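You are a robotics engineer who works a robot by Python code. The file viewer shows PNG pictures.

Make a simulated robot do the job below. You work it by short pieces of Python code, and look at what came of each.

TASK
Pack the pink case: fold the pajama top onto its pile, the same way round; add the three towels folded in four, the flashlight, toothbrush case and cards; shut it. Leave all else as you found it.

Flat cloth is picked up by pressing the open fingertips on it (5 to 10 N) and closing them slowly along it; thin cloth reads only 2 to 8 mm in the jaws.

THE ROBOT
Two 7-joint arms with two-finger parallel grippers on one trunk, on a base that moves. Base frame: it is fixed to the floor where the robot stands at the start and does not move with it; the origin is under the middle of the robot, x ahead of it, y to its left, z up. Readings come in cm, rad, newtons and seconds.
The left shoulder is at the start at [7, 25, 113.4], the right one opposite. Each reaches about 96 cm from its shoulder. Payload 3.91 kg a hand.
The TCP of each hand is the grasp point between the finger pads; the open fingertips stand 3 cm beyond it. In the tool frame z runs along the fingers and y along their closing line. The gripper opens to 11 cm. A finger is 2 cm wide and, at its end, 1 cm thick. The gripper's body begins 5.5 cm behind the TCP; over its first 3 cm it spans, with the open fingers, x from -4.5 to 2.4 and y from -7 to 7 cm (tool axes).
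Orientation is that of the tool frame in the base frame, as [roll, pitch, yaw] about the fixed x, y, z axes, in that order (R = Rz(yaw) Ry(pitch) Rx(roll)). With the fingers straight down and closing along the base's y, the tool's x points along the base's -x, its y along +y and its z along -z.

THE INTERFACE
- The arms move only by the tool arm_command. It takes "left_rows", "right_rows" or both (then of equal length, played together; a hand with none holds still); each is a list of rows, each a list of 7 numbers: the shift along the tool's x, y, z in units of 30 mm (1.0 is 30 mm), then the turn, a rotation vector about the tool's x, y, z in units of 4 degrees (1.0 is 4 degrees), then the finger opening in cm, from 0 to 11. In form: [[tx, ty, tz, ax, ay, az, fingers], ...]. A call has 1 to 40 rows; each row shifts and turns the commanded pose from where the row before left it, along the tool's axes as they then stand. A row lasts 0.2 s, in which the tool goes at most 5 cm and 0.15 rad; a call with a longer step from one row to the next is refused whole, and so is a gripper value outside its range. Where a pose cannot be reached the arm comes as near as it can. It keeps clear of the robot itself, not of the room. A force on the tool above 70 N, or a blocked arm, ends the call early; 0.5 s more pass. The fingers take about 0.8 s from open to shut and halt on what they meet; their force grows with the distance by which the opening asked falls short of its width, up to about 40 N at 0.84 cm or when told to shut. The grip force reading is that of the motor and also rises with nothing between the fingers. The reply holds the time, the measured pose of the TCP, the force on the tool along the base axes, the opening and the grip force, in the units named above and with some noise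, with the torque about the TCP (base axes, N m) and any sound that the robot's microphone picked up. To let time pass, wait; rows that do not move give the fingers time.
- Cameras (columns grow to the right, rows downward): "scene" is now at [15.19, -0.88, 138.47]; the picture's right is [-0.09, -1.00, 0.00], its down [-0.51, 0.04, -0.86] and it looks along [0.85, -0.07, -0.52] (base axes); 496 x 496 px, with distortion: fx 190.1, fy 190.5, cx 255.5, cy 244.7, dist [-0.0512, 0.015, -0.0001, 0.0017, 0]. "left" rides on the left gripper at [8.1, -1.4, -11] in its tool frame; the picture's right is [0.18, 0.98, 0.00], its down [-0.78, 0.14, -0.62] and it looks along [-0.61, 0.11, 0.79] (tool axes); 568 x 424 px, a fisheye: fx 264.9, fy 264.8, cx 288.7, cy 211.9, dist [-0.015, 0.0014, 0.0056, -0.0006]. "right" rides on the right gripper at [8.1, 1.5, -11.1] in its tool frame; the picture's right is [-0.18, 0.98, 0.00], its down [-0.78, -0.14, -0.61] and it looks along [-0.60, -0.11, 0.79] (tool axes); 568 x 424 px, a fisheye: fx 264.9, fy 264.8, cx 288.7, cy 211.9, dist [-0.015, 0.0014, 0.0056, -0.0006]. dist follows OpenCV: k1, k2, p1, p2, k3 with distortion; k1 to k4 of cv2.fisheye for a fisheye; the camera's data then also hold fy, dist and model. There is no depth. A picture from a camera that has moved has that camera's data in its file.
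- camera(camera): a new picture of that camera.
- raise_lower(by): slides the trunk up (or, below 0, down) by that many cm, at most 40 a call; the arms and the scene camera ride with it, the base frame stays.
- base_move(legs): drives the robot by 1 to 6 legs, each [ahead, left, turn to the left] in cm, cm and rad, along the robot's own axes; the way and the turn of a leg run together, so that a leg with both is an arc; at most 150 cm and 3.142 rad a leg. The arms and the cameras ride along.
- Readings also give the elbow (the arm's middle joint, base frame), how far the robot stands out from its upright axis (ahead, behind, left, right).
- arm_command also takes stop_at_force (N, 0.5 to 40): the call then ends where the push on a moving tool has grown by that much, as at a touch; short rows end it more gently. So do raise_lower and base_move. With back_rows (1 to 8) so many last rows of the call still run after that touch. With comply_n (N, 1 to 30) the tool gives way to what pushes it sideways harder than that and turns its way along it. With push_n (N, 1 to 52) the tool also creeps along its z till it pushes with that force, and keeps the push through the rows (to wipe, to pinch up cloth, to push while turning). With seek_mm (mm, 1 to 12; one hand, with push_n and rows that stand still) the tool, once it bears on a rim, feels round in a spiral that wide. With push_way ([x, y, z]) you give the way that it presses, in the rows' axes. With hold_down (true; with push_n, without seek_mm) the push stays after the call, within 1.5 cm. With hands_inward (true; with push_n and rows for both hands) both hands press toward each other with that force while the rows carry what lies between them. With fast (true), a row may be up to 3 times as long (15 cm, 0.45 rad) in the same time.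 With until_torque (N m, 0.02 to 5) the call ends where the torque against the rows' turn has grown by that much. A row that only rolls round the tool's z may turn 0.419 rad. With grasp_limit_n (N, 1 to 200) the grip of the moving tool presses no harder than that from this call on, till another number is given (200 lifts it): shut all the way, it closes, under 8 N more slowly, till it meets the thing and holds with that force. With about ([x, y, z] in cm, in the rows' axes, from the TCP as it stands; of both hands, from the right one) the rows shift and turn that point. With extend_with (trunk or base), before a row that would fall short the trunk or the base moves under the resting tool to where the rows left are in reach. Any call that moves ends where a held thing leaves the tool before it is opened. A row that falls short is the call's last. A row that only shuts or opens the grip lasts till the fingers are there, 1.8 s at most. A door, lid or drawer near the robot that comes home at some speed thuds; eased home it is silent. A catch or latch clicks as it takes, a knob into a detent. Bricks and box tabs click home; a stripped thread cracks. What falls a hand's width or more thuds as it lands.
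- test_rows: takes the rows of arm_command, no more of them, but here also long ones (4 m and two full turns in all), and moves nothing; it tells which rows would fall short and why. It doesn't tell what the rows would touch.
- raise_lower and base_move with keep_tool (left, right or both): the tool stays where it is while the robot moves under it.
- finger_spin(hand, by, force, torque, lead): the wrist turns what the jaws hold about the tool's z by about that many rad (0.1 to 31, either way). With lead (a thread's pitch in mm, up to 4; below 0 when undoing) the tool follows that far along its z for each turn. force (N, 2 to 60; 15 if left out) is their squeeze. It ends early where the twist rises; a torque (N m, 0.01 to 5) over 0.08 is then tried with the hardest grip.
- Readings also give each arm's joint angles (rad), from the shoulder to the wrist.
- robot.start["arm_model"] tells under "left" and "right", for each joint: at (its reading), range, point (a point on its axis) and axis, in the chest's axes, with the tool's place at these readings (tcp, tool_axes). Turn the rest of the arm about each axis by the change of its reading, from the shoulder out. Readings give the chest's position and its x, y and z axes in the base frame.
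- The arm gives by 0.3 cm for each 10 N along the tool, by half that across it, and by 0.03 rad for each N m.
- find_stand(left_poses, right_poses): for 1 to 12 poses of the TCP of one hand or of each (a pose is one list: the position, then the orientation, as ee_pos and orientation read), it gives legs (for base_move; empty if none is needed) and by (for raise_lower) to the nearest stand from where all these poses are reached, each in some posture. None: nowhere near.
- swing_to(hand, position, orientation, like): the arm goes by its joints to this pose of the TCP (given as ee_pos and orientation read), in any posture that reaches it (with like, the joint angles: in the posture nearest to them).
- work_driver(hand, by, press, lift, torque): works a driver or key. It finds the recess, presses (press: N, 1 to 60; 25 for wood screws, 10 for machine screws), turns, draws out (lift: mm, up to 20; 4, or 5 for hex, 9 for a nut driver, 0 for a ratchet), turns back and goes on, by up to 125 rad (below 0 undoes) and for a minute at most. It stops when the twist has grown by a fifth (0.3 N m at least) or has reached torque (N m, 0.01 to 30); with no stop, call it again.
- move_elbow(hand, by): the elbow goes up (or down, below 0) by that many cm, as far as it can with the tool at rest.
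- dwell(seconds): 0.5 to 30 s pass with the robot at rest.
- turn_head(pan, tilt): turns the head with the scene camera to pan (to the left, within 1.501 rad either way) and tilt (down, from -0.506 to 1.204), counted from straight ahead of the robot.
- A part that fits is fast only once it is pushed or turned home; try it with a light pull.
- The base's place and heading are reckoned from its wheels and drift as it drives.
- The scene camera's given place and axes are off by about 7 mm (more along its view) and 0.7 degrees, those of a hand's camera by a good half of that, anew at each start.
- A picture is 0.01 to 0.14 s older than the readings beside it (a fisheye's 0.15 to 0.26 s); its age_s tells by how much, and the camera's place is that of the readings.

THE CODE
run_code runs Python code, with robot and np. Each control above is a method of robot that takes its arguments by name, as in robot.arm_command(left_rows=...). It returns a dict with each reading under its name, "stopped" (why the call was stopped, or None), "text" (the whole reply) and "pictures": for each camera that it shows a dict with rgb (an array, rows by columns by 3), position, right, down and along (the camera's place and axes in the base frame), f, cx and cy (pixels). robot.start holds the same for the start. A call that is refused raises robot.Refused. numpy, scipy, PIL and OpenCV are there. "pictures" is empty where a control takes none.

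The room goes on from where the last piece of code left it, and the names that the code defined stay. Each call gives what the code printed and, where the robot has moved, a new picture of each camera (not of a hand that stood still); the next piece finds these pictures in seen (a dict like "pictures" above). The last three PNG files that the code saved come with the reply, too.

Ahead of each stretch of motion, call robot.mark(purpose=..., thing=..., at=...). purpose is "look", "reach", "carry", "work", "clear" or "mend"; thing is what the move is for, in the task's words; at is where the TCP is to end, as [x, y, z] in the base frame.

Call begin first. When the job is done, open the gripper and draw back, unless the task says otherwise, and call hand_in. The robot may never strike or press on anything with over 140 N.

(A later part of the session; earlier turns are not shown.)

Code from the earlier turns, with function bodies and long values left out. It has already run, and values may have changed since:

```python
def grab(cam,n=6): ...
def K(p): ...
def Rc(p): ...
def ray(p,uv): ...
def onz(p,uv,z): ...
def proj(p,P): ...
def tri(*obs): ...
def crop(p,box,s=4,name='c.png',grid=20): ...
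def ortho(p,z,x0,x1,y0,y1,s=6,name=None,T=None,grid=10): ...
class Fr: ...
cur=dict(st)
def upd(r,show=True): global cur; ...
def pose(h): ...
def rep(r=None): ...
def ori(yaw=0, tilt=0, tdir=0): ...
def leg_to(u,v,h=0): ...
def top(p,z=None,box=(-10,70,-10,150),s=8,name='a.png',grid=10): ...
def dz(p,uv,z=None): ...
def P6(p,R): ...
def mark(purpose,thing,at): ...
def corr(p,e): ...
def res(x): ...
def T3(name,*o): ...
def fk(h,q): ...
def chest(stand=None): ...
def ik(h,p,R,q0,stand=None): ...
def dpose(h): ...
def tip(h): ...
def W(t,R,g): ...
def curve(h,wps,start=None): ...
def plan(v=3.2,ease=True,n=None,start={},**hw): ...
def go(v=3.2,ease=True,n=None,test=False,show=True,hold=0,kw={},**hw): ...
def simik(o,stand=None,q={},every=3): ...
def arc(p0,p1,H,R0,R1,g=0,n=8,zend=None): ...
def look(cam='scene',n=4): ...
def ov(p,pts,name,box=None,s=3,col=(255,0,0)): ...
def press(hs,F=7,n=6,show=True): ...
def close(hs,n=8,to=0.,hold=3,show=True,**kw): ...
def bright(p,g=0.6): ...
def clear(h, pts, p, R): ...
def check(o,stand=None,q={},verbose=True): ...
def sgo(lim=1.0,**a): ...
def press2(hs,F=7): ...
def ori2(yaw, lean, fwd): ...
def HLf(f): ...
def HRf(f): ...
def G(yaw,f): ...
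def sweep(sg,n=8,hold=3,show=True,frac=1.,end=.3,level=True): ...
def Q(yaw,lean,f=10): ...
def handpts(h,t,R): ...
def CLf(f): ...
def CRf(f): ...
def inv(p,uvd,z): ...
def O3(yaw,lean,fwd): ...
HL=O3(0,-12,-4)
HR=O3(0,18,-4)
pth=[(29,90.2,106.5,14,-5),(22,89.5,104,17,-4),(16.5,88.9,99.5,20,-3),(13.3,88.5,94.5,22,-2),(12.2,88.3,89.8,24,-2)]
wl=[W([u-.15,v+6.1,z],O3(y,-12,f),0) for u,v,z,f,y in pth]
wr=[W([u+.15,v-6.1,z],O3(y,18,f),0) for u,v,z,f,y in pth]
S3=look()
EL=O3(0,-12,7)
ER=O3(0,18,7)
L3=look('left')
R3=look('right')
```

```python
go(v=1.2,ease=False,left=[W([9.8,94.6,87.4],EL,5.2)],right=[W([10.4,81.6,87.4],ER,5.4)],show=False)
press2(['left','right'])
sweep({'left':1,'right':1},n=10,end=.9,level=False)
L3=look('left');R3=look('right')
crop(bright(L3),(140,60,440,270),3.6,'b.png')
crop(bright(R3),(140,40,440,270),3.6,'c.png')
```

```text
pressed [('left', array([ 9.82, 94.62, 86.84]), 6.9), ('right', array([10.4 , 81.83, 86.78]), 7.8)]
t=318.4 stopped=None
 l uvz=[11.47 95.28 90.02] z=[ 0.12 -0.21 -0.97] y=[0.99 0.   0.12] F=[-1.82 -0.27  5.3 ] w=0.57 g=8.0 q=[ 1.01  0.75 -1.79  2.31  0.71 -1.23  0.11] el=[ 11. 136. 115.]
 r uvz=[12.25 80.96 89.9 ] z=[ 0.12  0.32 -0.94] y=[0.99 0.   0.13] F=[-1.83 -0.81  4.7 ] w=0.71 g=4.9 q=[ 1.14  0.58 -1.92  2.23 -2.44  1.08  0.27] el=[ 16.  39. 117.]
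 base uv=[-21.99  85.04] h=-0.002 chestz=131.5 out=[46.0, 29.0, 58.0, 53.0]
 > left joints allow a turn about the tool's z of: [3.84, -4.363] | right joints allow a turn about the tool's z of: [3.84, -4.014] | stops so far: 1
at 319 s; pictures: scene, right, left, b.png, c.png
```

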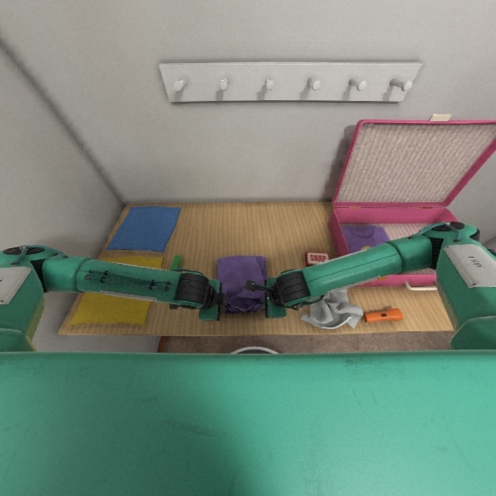

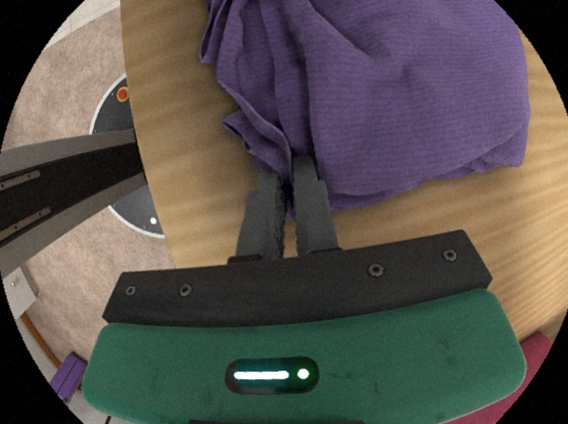

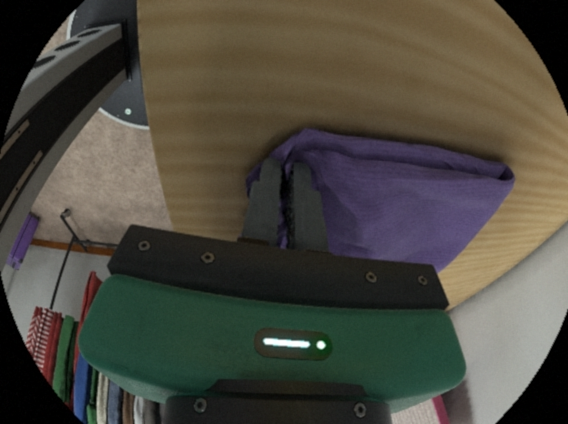

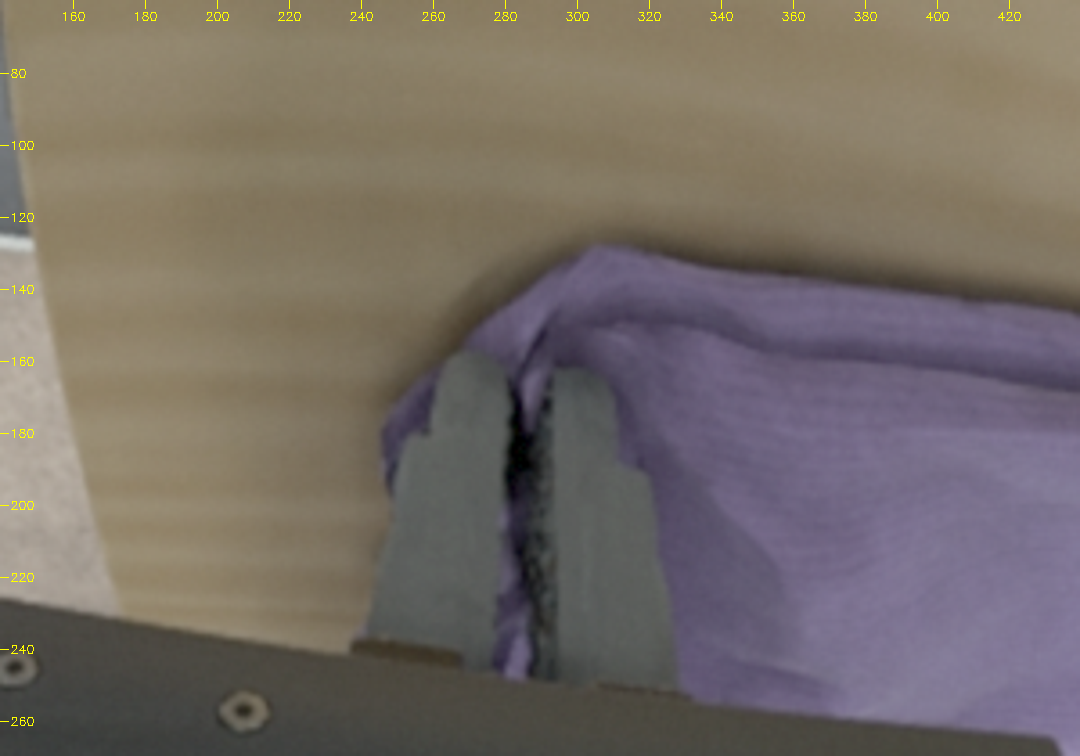

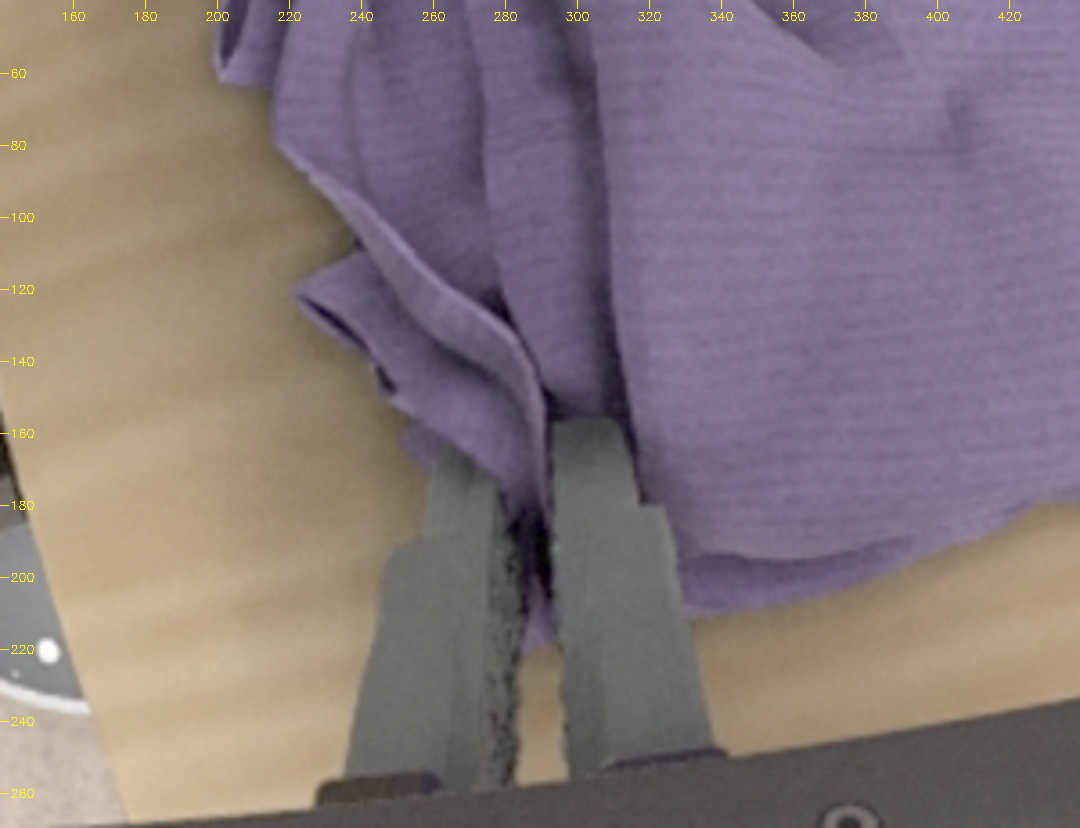

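```python
import time
rep()
```

```text
t=318.4 stopped=None
 l uvz=[11.47 95.28 90.02] z=[ 0.12 -0.21 -0.97] y=[0.99 0.   0.12] F=[-1.82 -0.27  5.3 ] w=0.57 g=8.0 q=[ 1.01  0.75 -1.79  2.31  0.71 -1.23  0.11] el=[ 11. 136. 115.]
 r uvz=[12.25 80.96 89.9 ] z=[ 0.12  0.32 -0.94] y=[0.99 0.   0.13] F=[-1.83 -0.81  4.7 ] w=0.71 g=4.9 q=[ 1.14  0.58 -1.92  2.23 -2.44  1.08  0.27] el=[ 16.  39. 117.]
 base uv=[-21.99  85.04] h=-0.002 chestz=131.5 out=[46.0, 29.0, 58.0, 53.0]
 > left joints allow a turn about the tool's z of: [3.84, -4.363] | right joints allow a turn about the tool's z of: [3.84, -4.014] | stops so far: 1
at 319 s; pictures: none, as the robot has not moved
```

```python
ps=look('scene'); pl=look('left'); pr=look('right')
crop(ps,(0,100,496,496),2,'a.png'); crop(pl,(0,0,568,424),1.6,'b.png',40); crop(pr,(0,0,568,424),1.6,'c.png',40)
```

```text
at 319 s; pictures: a.png, b.png, c.png
```

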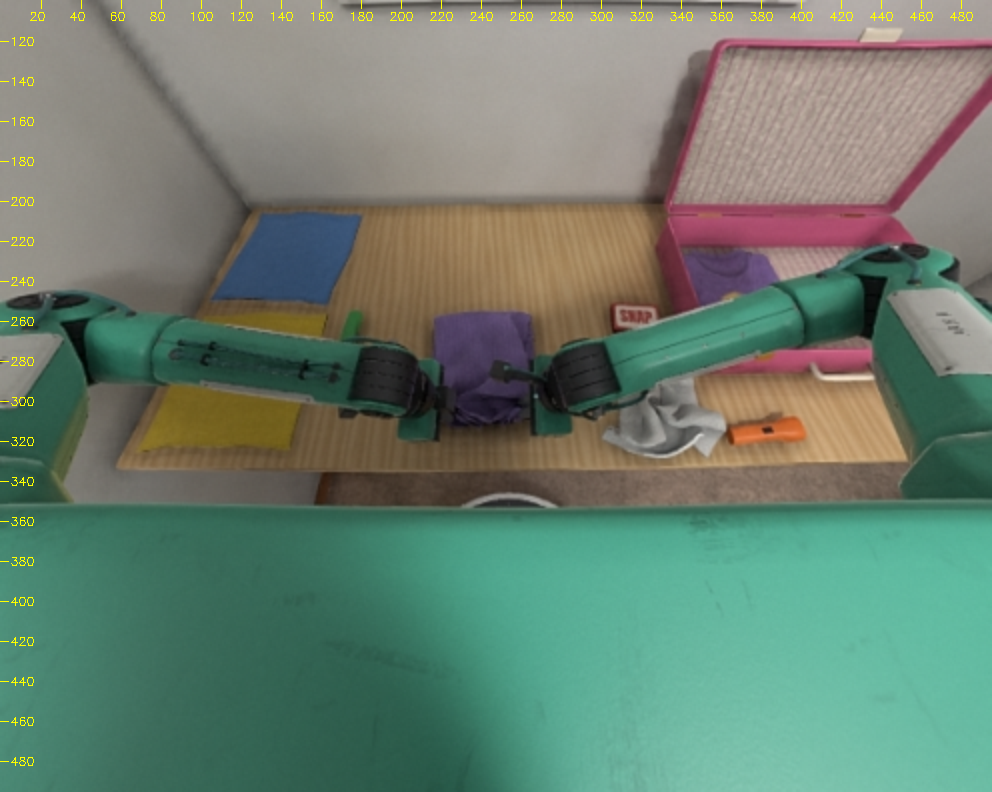

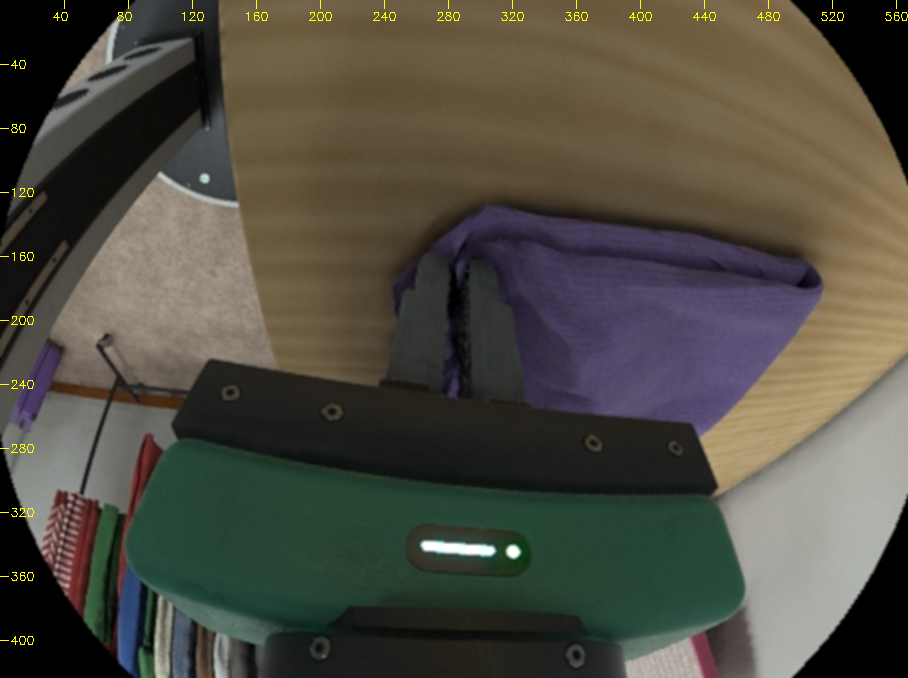

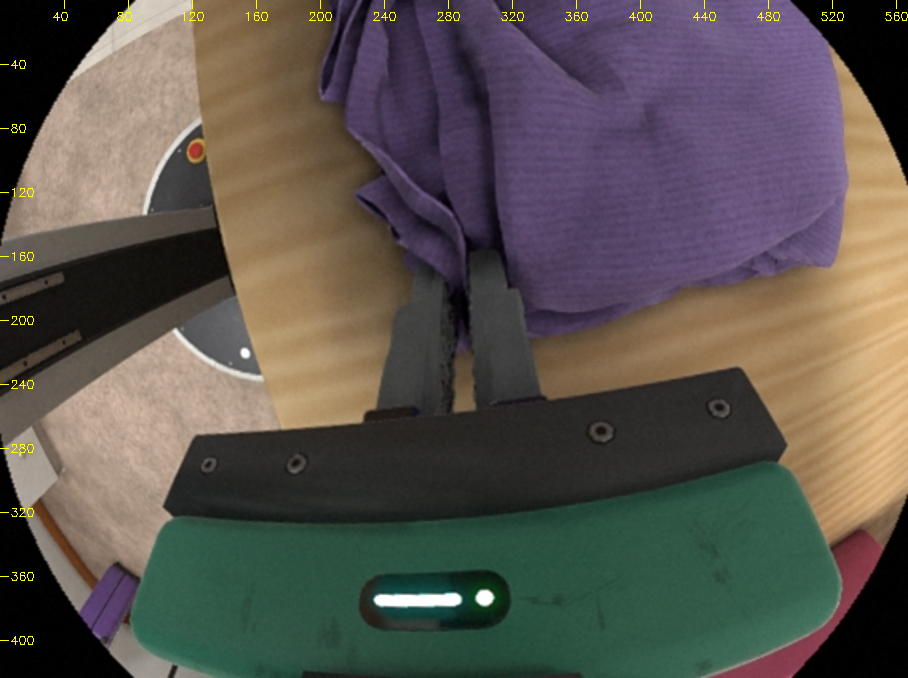

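```python
print(tip('left'),tip('right'))
mark('carry','pajama top',(13,88,97))
tl,tr=tip('left'),tip('right')
r=sgo(v=2,left=[W(tl+[0.3,0,3],EL,0),W(tl+[1.5,0,7],EL,0)],right=[W(tr+[0.3,0,3],ER,0),W(tr+[1.2,0,7],ER,0)])
ps=look('scene'); pl=look('left'); pr=look('right')
crop(ps,(190,230,310,340),7,'a.png'); crop(bright(pl),(160,60,540,300),2.6,'b.png',40); crop(bright(pr),(160,0,540,300),2.6,'c.png',40)
```

```text
[11.82 94.65 87.11] [12.61 81.9  87.08]
left {'lwall': (7.4, 5), 'desk': (7.6, 0)} ikerr 0.0 end q [ 1.14  0.76 -1.7   2.38  0.9  -1.32  0.1 ] el [ 12. 136. 119.]
right {'desk': (6.4, 0)} ikerr 0.0 end q [ 1.28  0.6  -1.84  2.31 -2.25  1.15  0.25] el [ 17.  39. 121.]
arm gap 14.3 at 6
t=321.2 stopped=None
 l uvz=[13.04 95.17 96.79] z=[ 0.12 -0.2  -0.97] y=[ 0.99 -0.    0.12] F=[ 0.01 -0.32  0.  ] w=0.32 g=40.2 q=[ 1.13  0.75 -1.7   2.39  0.9  -1.33  0.11] el=[ 12. 136. 118.]
 r uvz=[13.61 81.04 96.66] z=[ 0.11  0.3  -0.95] y=[0.99 0.   0.11] F=[-0.34 -0.24 -0.5 ] w=0.41 g=39.7 q=[ 1.28  0.59 -1.85  2.31 -2.24  1.16  0.26] el=[ 18.  39. 121.]
 base uv=[-21.99  85.04] h=-0.002 chestz=131.4 out=[48.0, 29.0, 58.0, 53.0]
 > left joints allow a turn about the tool's z of: [3.665, -3.665] | right joints allow a turn about the tool's z of: [3.84, -4.014] | stops so far: 1
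at 321 s; pictures: scene, right, left, a.png, b.png, c.png
```

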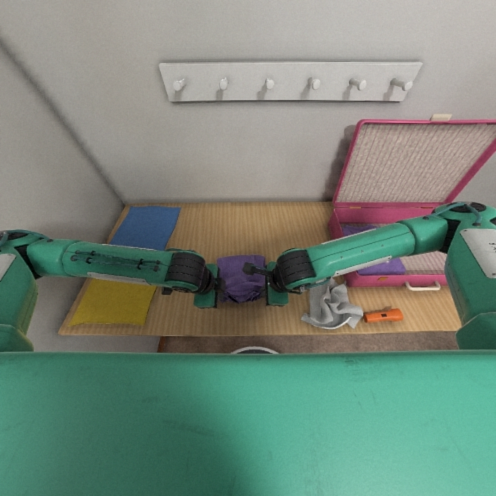

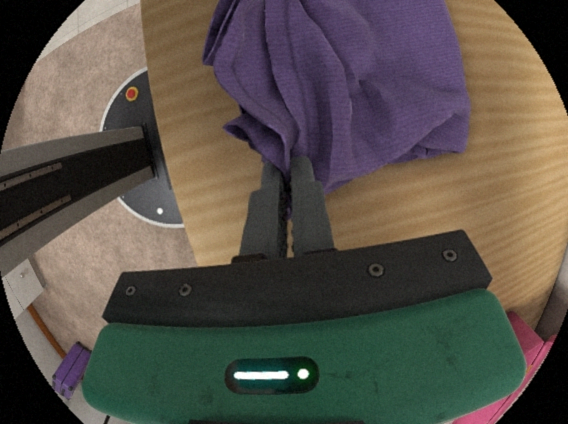

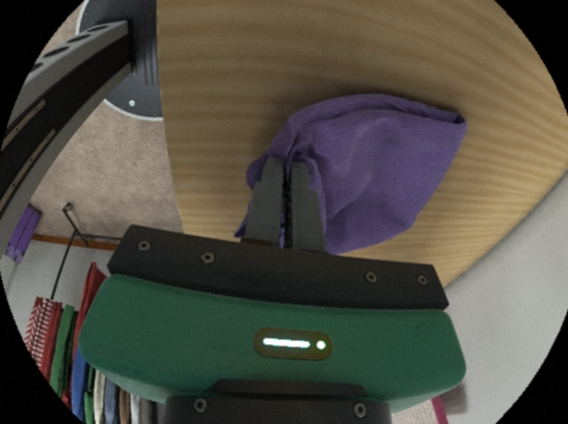

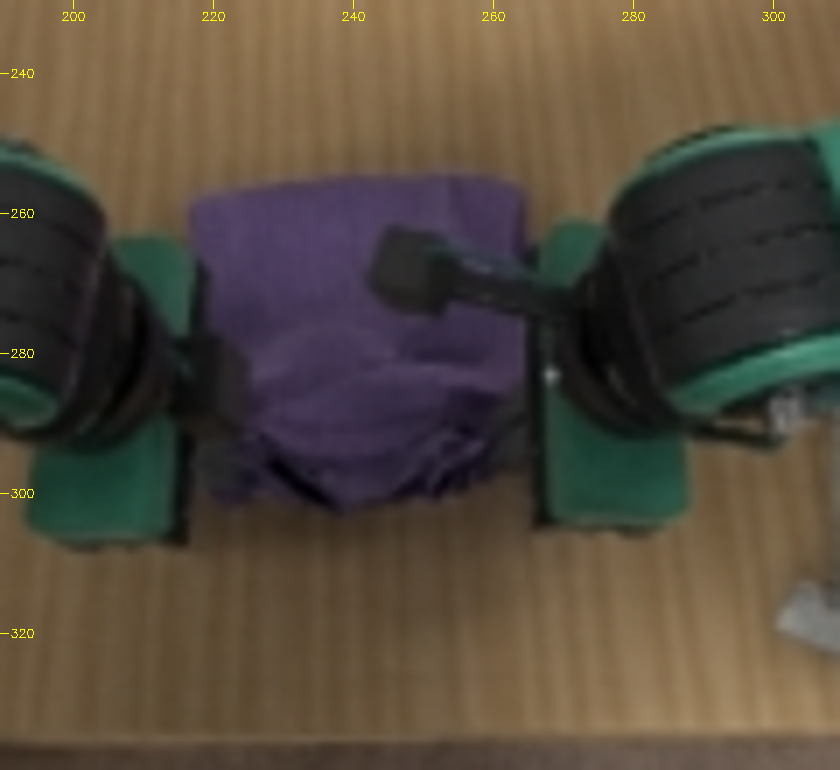

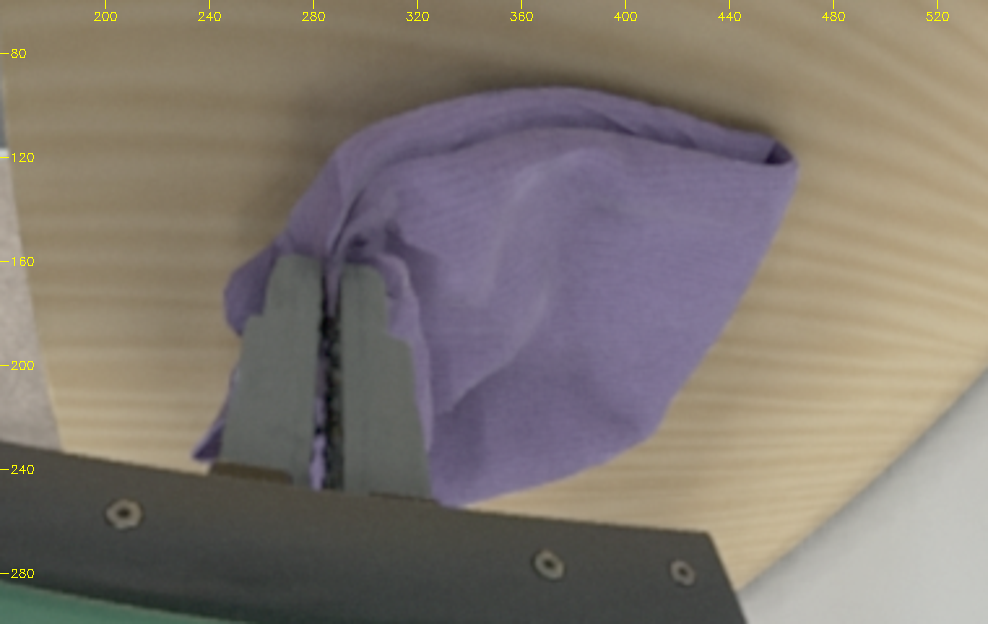

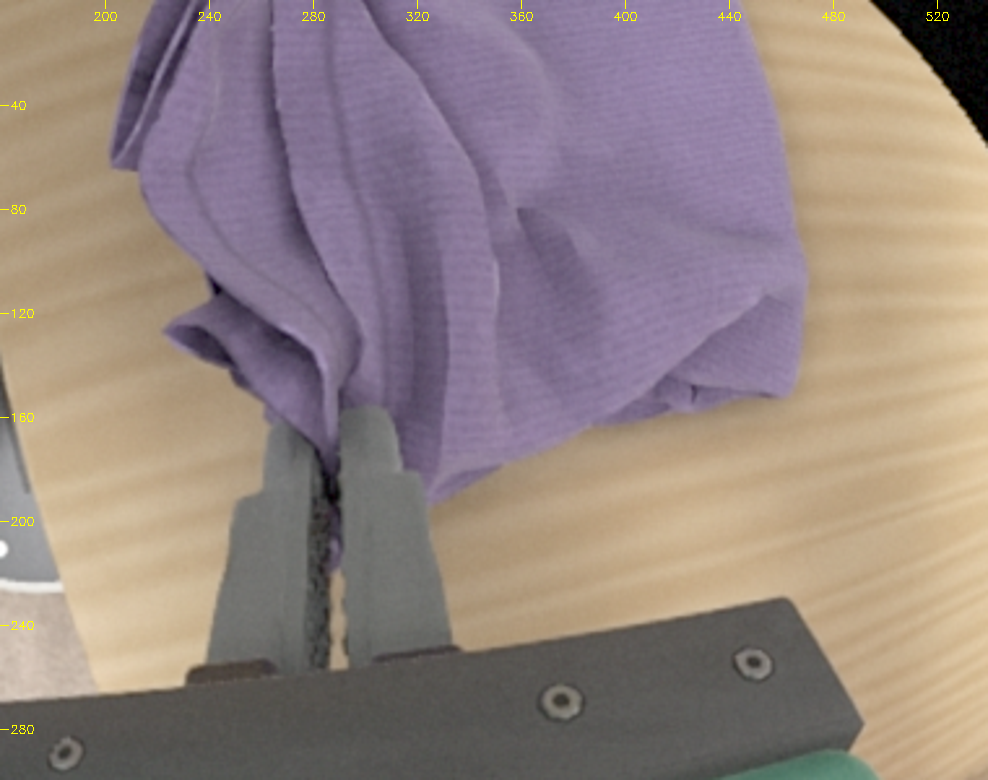

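```python
tl,tr=tip('left'),tip('right'); print(tl,tr)
HL=O3(0,-14,4); HR=O3(0,20,4)
wl=[W((18,94.7,102),EL,0),W((22,94.7,111),HL,0),W((23,94.7,121),HL,0)]
wr=[W((18.3,81.6,102),ER,0),W((22,81.5,111),HR,0),W((23,81.5,121),HR,0)]
o=go(v=3,test=True,left=wl,right=wr); m,g,out=check(o)
q={h:out[h][-1][0] for h in out}
for sv in (58,48,38):
    print('stand',sv)
    dv=sv-85
    st={'left':(wl[-1][0]+[1,dv,0],HL,0),'right':(wr[-1][0]+[1,dv,0],HR,0)}
    o2=plan(3,start=st,left=[W((22,44,119),HL,0),W((23,44,111),HL,0),W((33,44,102),HL,0),W((42,44,92.5),HL,0)],right=[W((22,30.8,119),HR,0),W((23,30.8,111),HR,0),W((33,30.8,102),HR,0),W((42,30.8,92.5),HR,0)])
    check(o2,(-21,sv,0,131.5),q)
    simik(o2,(-21,sv,0,131.5),q,every=6)
```

```text
[13.39 94.57 93.87] [13.94 81.94 93.82]
12 rows; every row is in reach
left {'lwall': (7.1, 7)} ikerr 0.0 end q [ 1.61  0.74 -1.29  2.17  1.73 -1.56 -0.12] el [ 16. 135. 133.]
right {} ikerr 0.0 end q [ 1.73  0.65 -1.44  2.14 -1.39  1.33 -0.07] el [ 18.  37. 137.]
arm gap 14.1 at 0
stand 58
left {'rim': (3.6, 22), 'lid': (1.3, 22)} ikerr 0.0 end q [ 1.3   0.02 -1.64  1.16  1.39 -1.14 -0.42] el [ 24.  82. 121.]
right {'rim': (2.4, 22), 'lid': (0.9, 22)} ikerr 0.0 end q [ 1.27  0.89 -1.61  1.52 -1.48  1.04 -1.03] el [ 11.   3. 124.]
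arm gap 15.0 at 10
l 0 [ 24.  68. 124.] [ 1.6   0.74 -1.29  2.17  1.73 -1.56 -0.12] e=0.0 el [ 17. 108. 133.]
l 6 [ 22.  49. 123.] [ 1.65  0.21 -1.38  1.94  1.62 -1.5   0.17] e=0.0 el [ 25.  90. 135.]
l 12 [ 23.  45. 114.] [ 1.53  0.13 -1.53  1.87  1.44 -1.39  0.17] e=0.0 el [ 26.  86. 130.]
l 18 [ 36.  45. 102.] [ 1.38  0.1  -1.62  1.46  1.38 -1.23 -0.2 ] e=0.0 el [ 25.  85. 124.]
l 22 [42. 45. 95.] [ 1.3   0.02 -1.64  1.16  1.39 -1.14 -0.42] e=0.0 el [ 24.  82. 121.]
r 0 [ 24.  53. 124.] [ 1.72  0.65 -1.45  2.14 -1.39  1.33 -0.07] e=0.0 el [ 19.  10. 137.]
r 6 [ 22.  34. 123.] [ 1.68  1.21 -1.4   2.26 -1.26  1.42 -0.5 ] e=0.0 el [  2.  -4. 134.]
r 12 [ 23.  30. 114.] [ 1.51  1.32 -1.51  2.25 -1.42  1.26 -0.68] e=0.0 el [ -2.  -5. 131.]
r 18 [ 36.  30. 102.] [ 1.35  1.05 -1.6   1.8  -1.5   1.1  -0.89] e=0.0 el [  7.  -1. 127.]
r 22 [42. 30. 95.] [ 1.27  0.89 -1.61  1.52 -1.48  1.04 -1.03] e=0.0 el [ 11.   3. 124.]
gap [14, 14, 14, 14, 14, 14, 14, 14, 14, 14, 14, 14, 14, 14, 14, 14, 14, 14, 14, 14, 14, 14, 14]
stand 48
left {'rim': (3.6, 19), 'lid': (1.3, 19)} ikerr 0.0 end q [ 1.28  0.26 -1.61  1.37  1.36 -1.16 -0.46] el [ 23.  82. 120.]
right {'rim': (2.4, 19), 'lid': (0.9, 19)} ikerr 0.0 end q [ 1.27  0.74 -1.62  1.56 -1.58  1.02 -0.81] el [ 16.  -2. 123.]
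arm gap 15.0 at 3
l 0 [ 24.  58. 124.] [ 1.6   0.74 -1.29  2.17  1.73 -1.56 -0.12] e=0.0 el [ 17.  98. 133.]
l 6 [ 22.  45. 122.] [ 1.62  0.37 -1.38  2.07  1.61 -1.5   0.13] e=0.0 el [ 24.  86. 134.]
l 12 [ 29.  45. 108.] [ 1.42  0.38 -1.55  1.88  1.38 -1.33 -0.07] e=0.0 el [ 23.  86. 126.]
l 18 [41. 45. 96.] [ 1.28  0.27 -1.61  1.41  1.36 -1.17 -0.43] e=0.0 el [ 23.  82. 121.]
l 19 [42. 45. 95.] [ 1.28  0.26 -1.61  1.37  1.36 -1.16 -0.46] e=0.0 el [ 23.  82. 120.]
r 0 [ 24.  43. 124.] [ 1.72  0.65 -1.45  2.14 -1.39  1.33 -0.07] e=0.0 el [ 19.   0. 137.]
r 6 [ 22.  30. 122.] [ 1.66  1.06 -1.43  2.29 -1.33  1.36 -0.33] e=0.0 el [  7. -11. 134.]
r 12 [ 29.  30. 107.] [ 1.43  0.97 -1.58  2.08 -1.6   1.16 -0.5 ] e=0.0 el [ 10.  -9. 128.]
r 18 [41. 30. 96.] [ 1.28  0.75 -1.62  1.59 -1.59  1.03 -0.79] e=0.0 el [ 15.  -3. 123.]
r 19 [42. 30. 95.] [ 1.27  0.74 -1.62  1.56 -1.58  1.02 -0.81] e=0.0 el [ 16.  -2. 123.]
gap [14, 14, 14, 14, 14, 14, 14, 14, 14, 14, 14, 14, 14, 14, 14, 14, 14, 14, 14, 14]
stand 38
left {'rim': (3.6, 16), 'lid': (1.3, 16)} ikerr 0.0 end q [ 1.24  0.48 -1.55  1.5   1.36 -1.18 -0.56] el [ 20.  80. 120.]
right {'rim': (2.4, 16), 'lid': (0.9, 16)} ikerr 0.0 end q [ 1.3   0.55 -1.66  1.52 -1.64  1.01 -0.63] el [ 20.  -6. 122.]
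arm gap 15.0 at 2
l 0 [ 24.  48. 124.] [ 1.6   0.74 -1.29  2.17  1.73 -1.56 -0.12] e=0.0 el [ 17.  88. 133.]
l 6 [ 23.  45. 113.] [ 1.44  0.66 -1.45  2.2   1.46 -1.42 -0.05] e=0.0 el [ 18.  86. 128.]
l 12 [ 36.  45. 102.] [ 1.31  0.57 -1.53  1.77  1.36 -1.26 -0.39] e=0.0 el [ 20.  83. 123.]
l 16 [42. 45. 95.] [ 1.24  0.48 -1.55  1.5   1.36 -1.18 -0.56] e=0.0 el [ 20.  80. 120.]
r 0 [ 24.  33. 124.] [ 1.72  0.65 -1.45  2.14 -1.39  1.33 -0.07] e=0.0 el [ 19. -10. 137.]
r 6 [ 23.  30. 113.] [ 1.54  0.77 -1.57  2.23 -1.63  1.21 -0.11] e=0.0 el [ 16. -13. 131.]
r 12 [ 36.  30. 102.] [ 1.38  0.65 -1.65  1.79 -1.67  1.07 -0.45] e=0.0 el [ 18.  -9. 125.]
r 16 [42. 30. 95.] [ 1.3   0.55 -1.66  1.52 -1.64  1.01 -0.63] e=0.0 el [ 20.  -6. 122.]
gap [14, 14, 14, 14, 14, 14, 14, 14, 14, 14, 14, 14, 14, 14, 14, 14, 14]
at 321 s; pictures: scene
```

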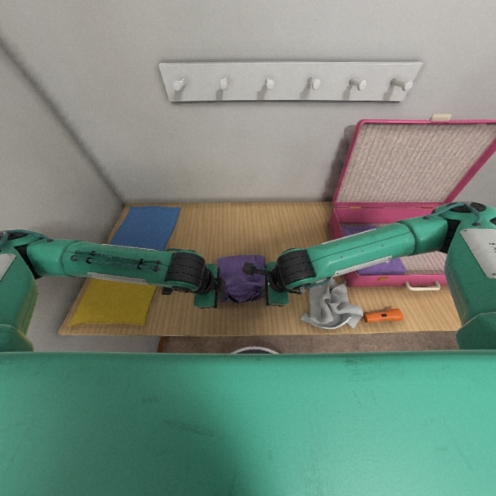

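```python
p0=robot.start['pictures']['scene']
pts=[[-21+29*np.cos(a),40+29*np.sin(a),0] for a in np.linspace(0,2*np.pi,24)]+[[-21+29*np.cos(a),40+29*np.sin(a),20] for a in np.linspace(0,2*np.pi,24)]
ov(bright(p0,.7),pts,'a.png',s=2.2)
```

```text
at 321 s; pictures: a.png
```

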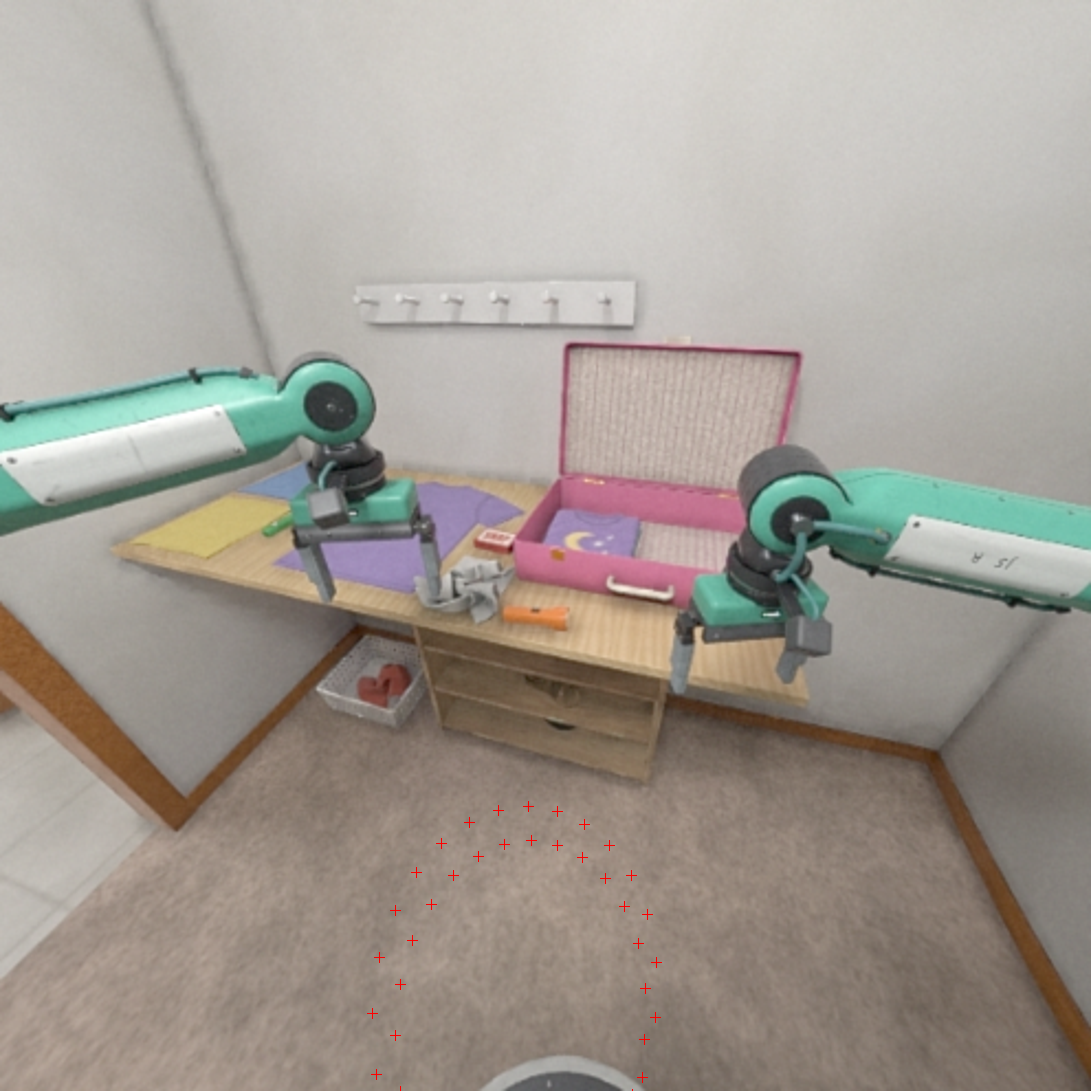

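```python
mark('carry','pajama top',(23,88,124))
r=sgo(v=2.6,left=wl,right=wr)
ps=look('scene'); pl=look('left'); pr=look('right')
crop(bright(ps),(180,170,320,330),6,'a.png'); crop(bright(pl),(160,40,540,300),2.6,'b.png',40); crop(bright(pr),(160,0,540,300),2.6,'c.png',40)
```

```text
left {'lwall': (7.1, 8)} ikerr 0.0 end q [ 1.61  0.74 -1.29  2.17  1.73 -1.56 -0.12] el [ 16. 135. 133.]
right {} ikerr 0.0 end q [ 1.73  0.65 -1.44  2.14 -1.39  1.33 -0.07] el [ 18.  37. 137.]
arm gap 14.1 at 0
t=324.7 stopped=None
 l uvz=[ 22.76  95.52 123.93] z=[ 0.07 -0.24 -0.97] y=[1.   0.   0.08] F=[-0.21 -0.29  0.1 ] w=0.32 g=40.3 q=[ 1.62  0.75 -1.29  2.19  1.73 -1.55 -0.11] el=[ 15. 136. 134.]
 r uvz=[ 22.68  80.37 123.88] z=[ 0.07  0.34 -0.94] y=[ 1.   -0.    0.08] F=[-0.08 -0.35 -0.3 ] w=0.41 g=39.9 q=[ 1.74  0.65 -1.44  2.16 -1.4   1.33 -0.05] el=[ 17.  37. 137.]
 base uv=[-21.99  85.04] h=-0.002 chestz=131.5 out=[50.0, 29.0, 58.0, 55.0]
 > left joints allow a turn about the tool's z of: [2.793, -3.142] | right joints allow a turn about the tool's z of: [3.142, -2.967] | stops so far: 1
at 327 s; pictures: scene, right, left, a.png, b.png, c.png
```

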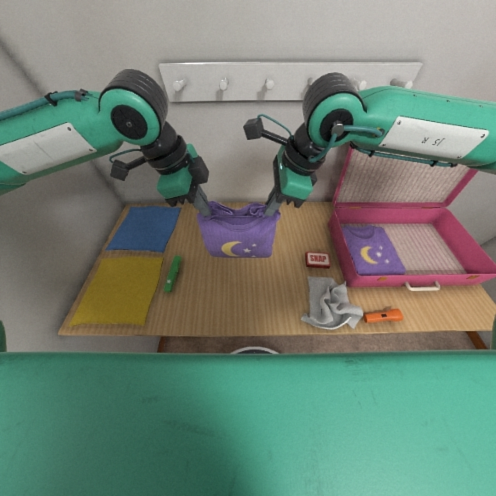

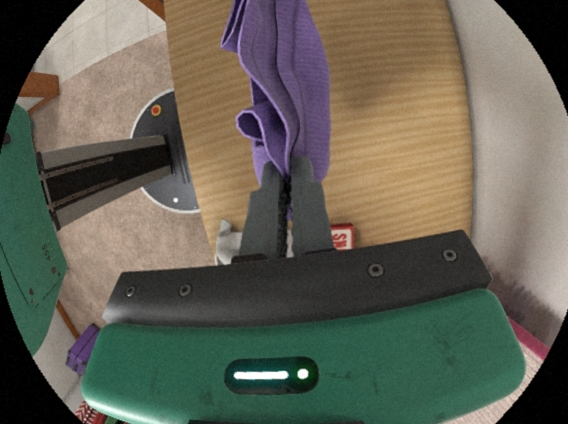

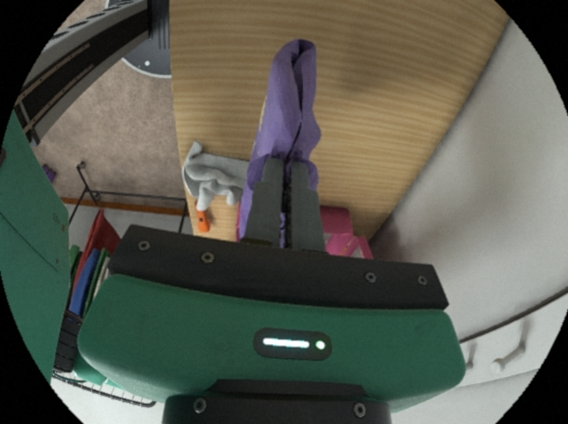

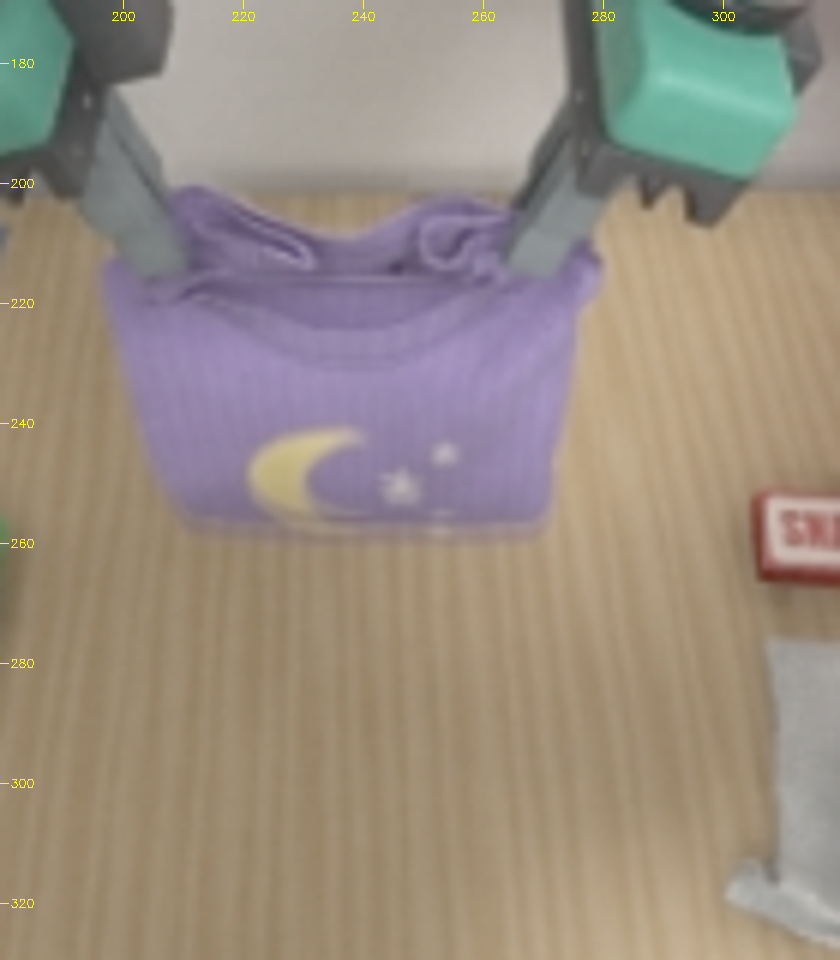

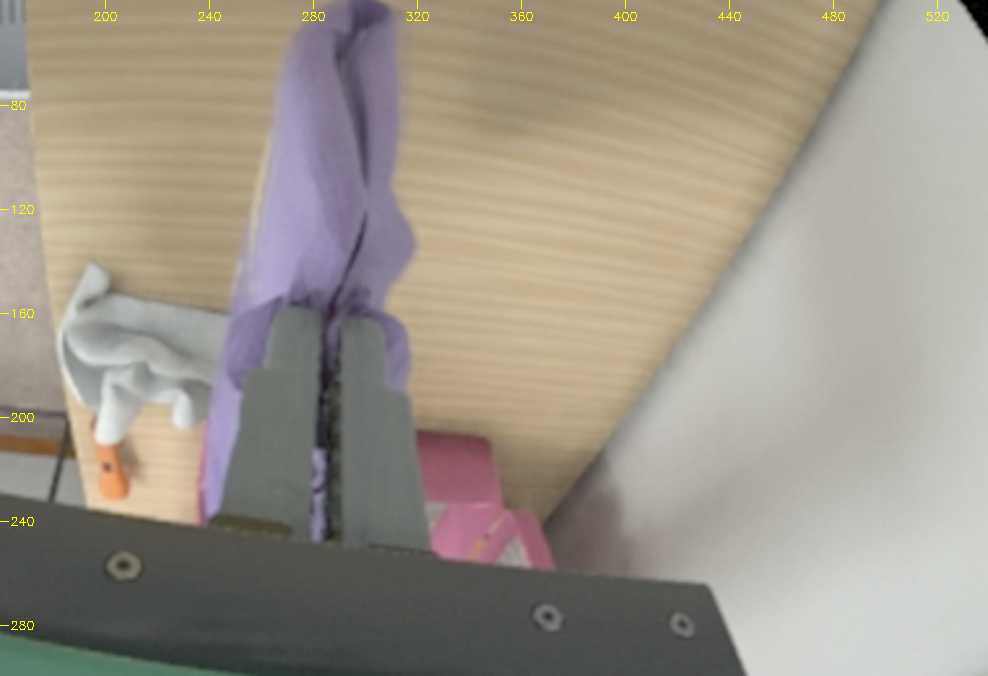

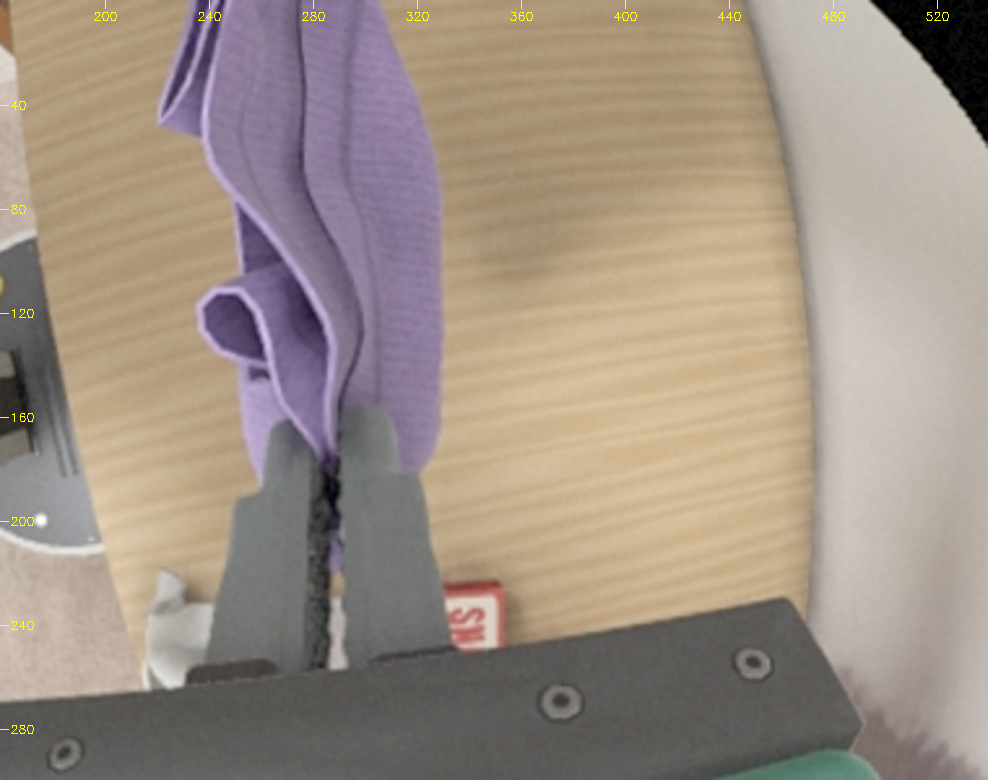

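```python
T3('bl',(ps,(212,257)),(pl,(298,43)))
def onu(p,uv,u):
    a=dz(p,uv,100); b=dz(p,uv,110); return a+(b-a)*(u-a[0])/(b[0]-a[0])
for uv in [(211,258),(271,258),(197,214),(280,213)]: print(onu(ps,uv,23))
print(tip('left'),tip('right'))
```

```text
bl [24.37 97.6  99.39] [0.52, 0.52]
[ 23.    97.96 100.31]
[ 23.    78.79 100.06]
[ 23.    97.57 120.17]
[ 23.    78.16 120.32]
[ 22.99  94.79 121.03] [ 22.89  81.4  121.07]
at 327 s; pictures: none, as the robot has not moved
```

```python
mark('carry','pajama top',(23,39,124))
r=upd(robot.base_move(legs=[leg_to(-22,36)]))
ps=look('scene'); pl=look('left'); pr=look('right')
print(tip('left'),tip('right'))
crop(bright(ps),(170,150,370,330),5,'a.png'); top(ps,90.4,(10,60,-10,60),12,'b.png',5); crop(bright(pl),(160,0,540,300),2.6,'c.png',40)
```

```text
t=329.6 stopped=None
 l uvz=[ 23.02  47.6  123.86] z=[ 0.08 -0.24 -0.97] y=[1.   0.01 0.08] F=[-0.17 -0.39  0.  ] w=0.32 g=39.8 q=[ 1.62  0.75 -1.29  2.19  1.73 -1.55 -0.11] el=[ 15.  88. 134.]
 r uvz=[ 23.17  32.45 123.88] z=[ 0.07  0.34 -0.94] y=[1.   0.01 0.08] F=[-0.47 -0.18 -0.6 ] w=0.41 g=39.6 q=[ 1.74  0.65 -1.45  2.16 -1.4   1.33 -0.05] el=[ 18. -11. 137.]
 base uv=[-21.62  35.98] h=0.014 chestz=131.5 out=[50.0, 29.0, 59.0, 55.0]
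 > stops so far: 1
[ 23.25  46.87 120.96] [ 23.38  33.48 121.07]
at 330 s; pictures: scene, right, left, a.png, b.png, c.png
```

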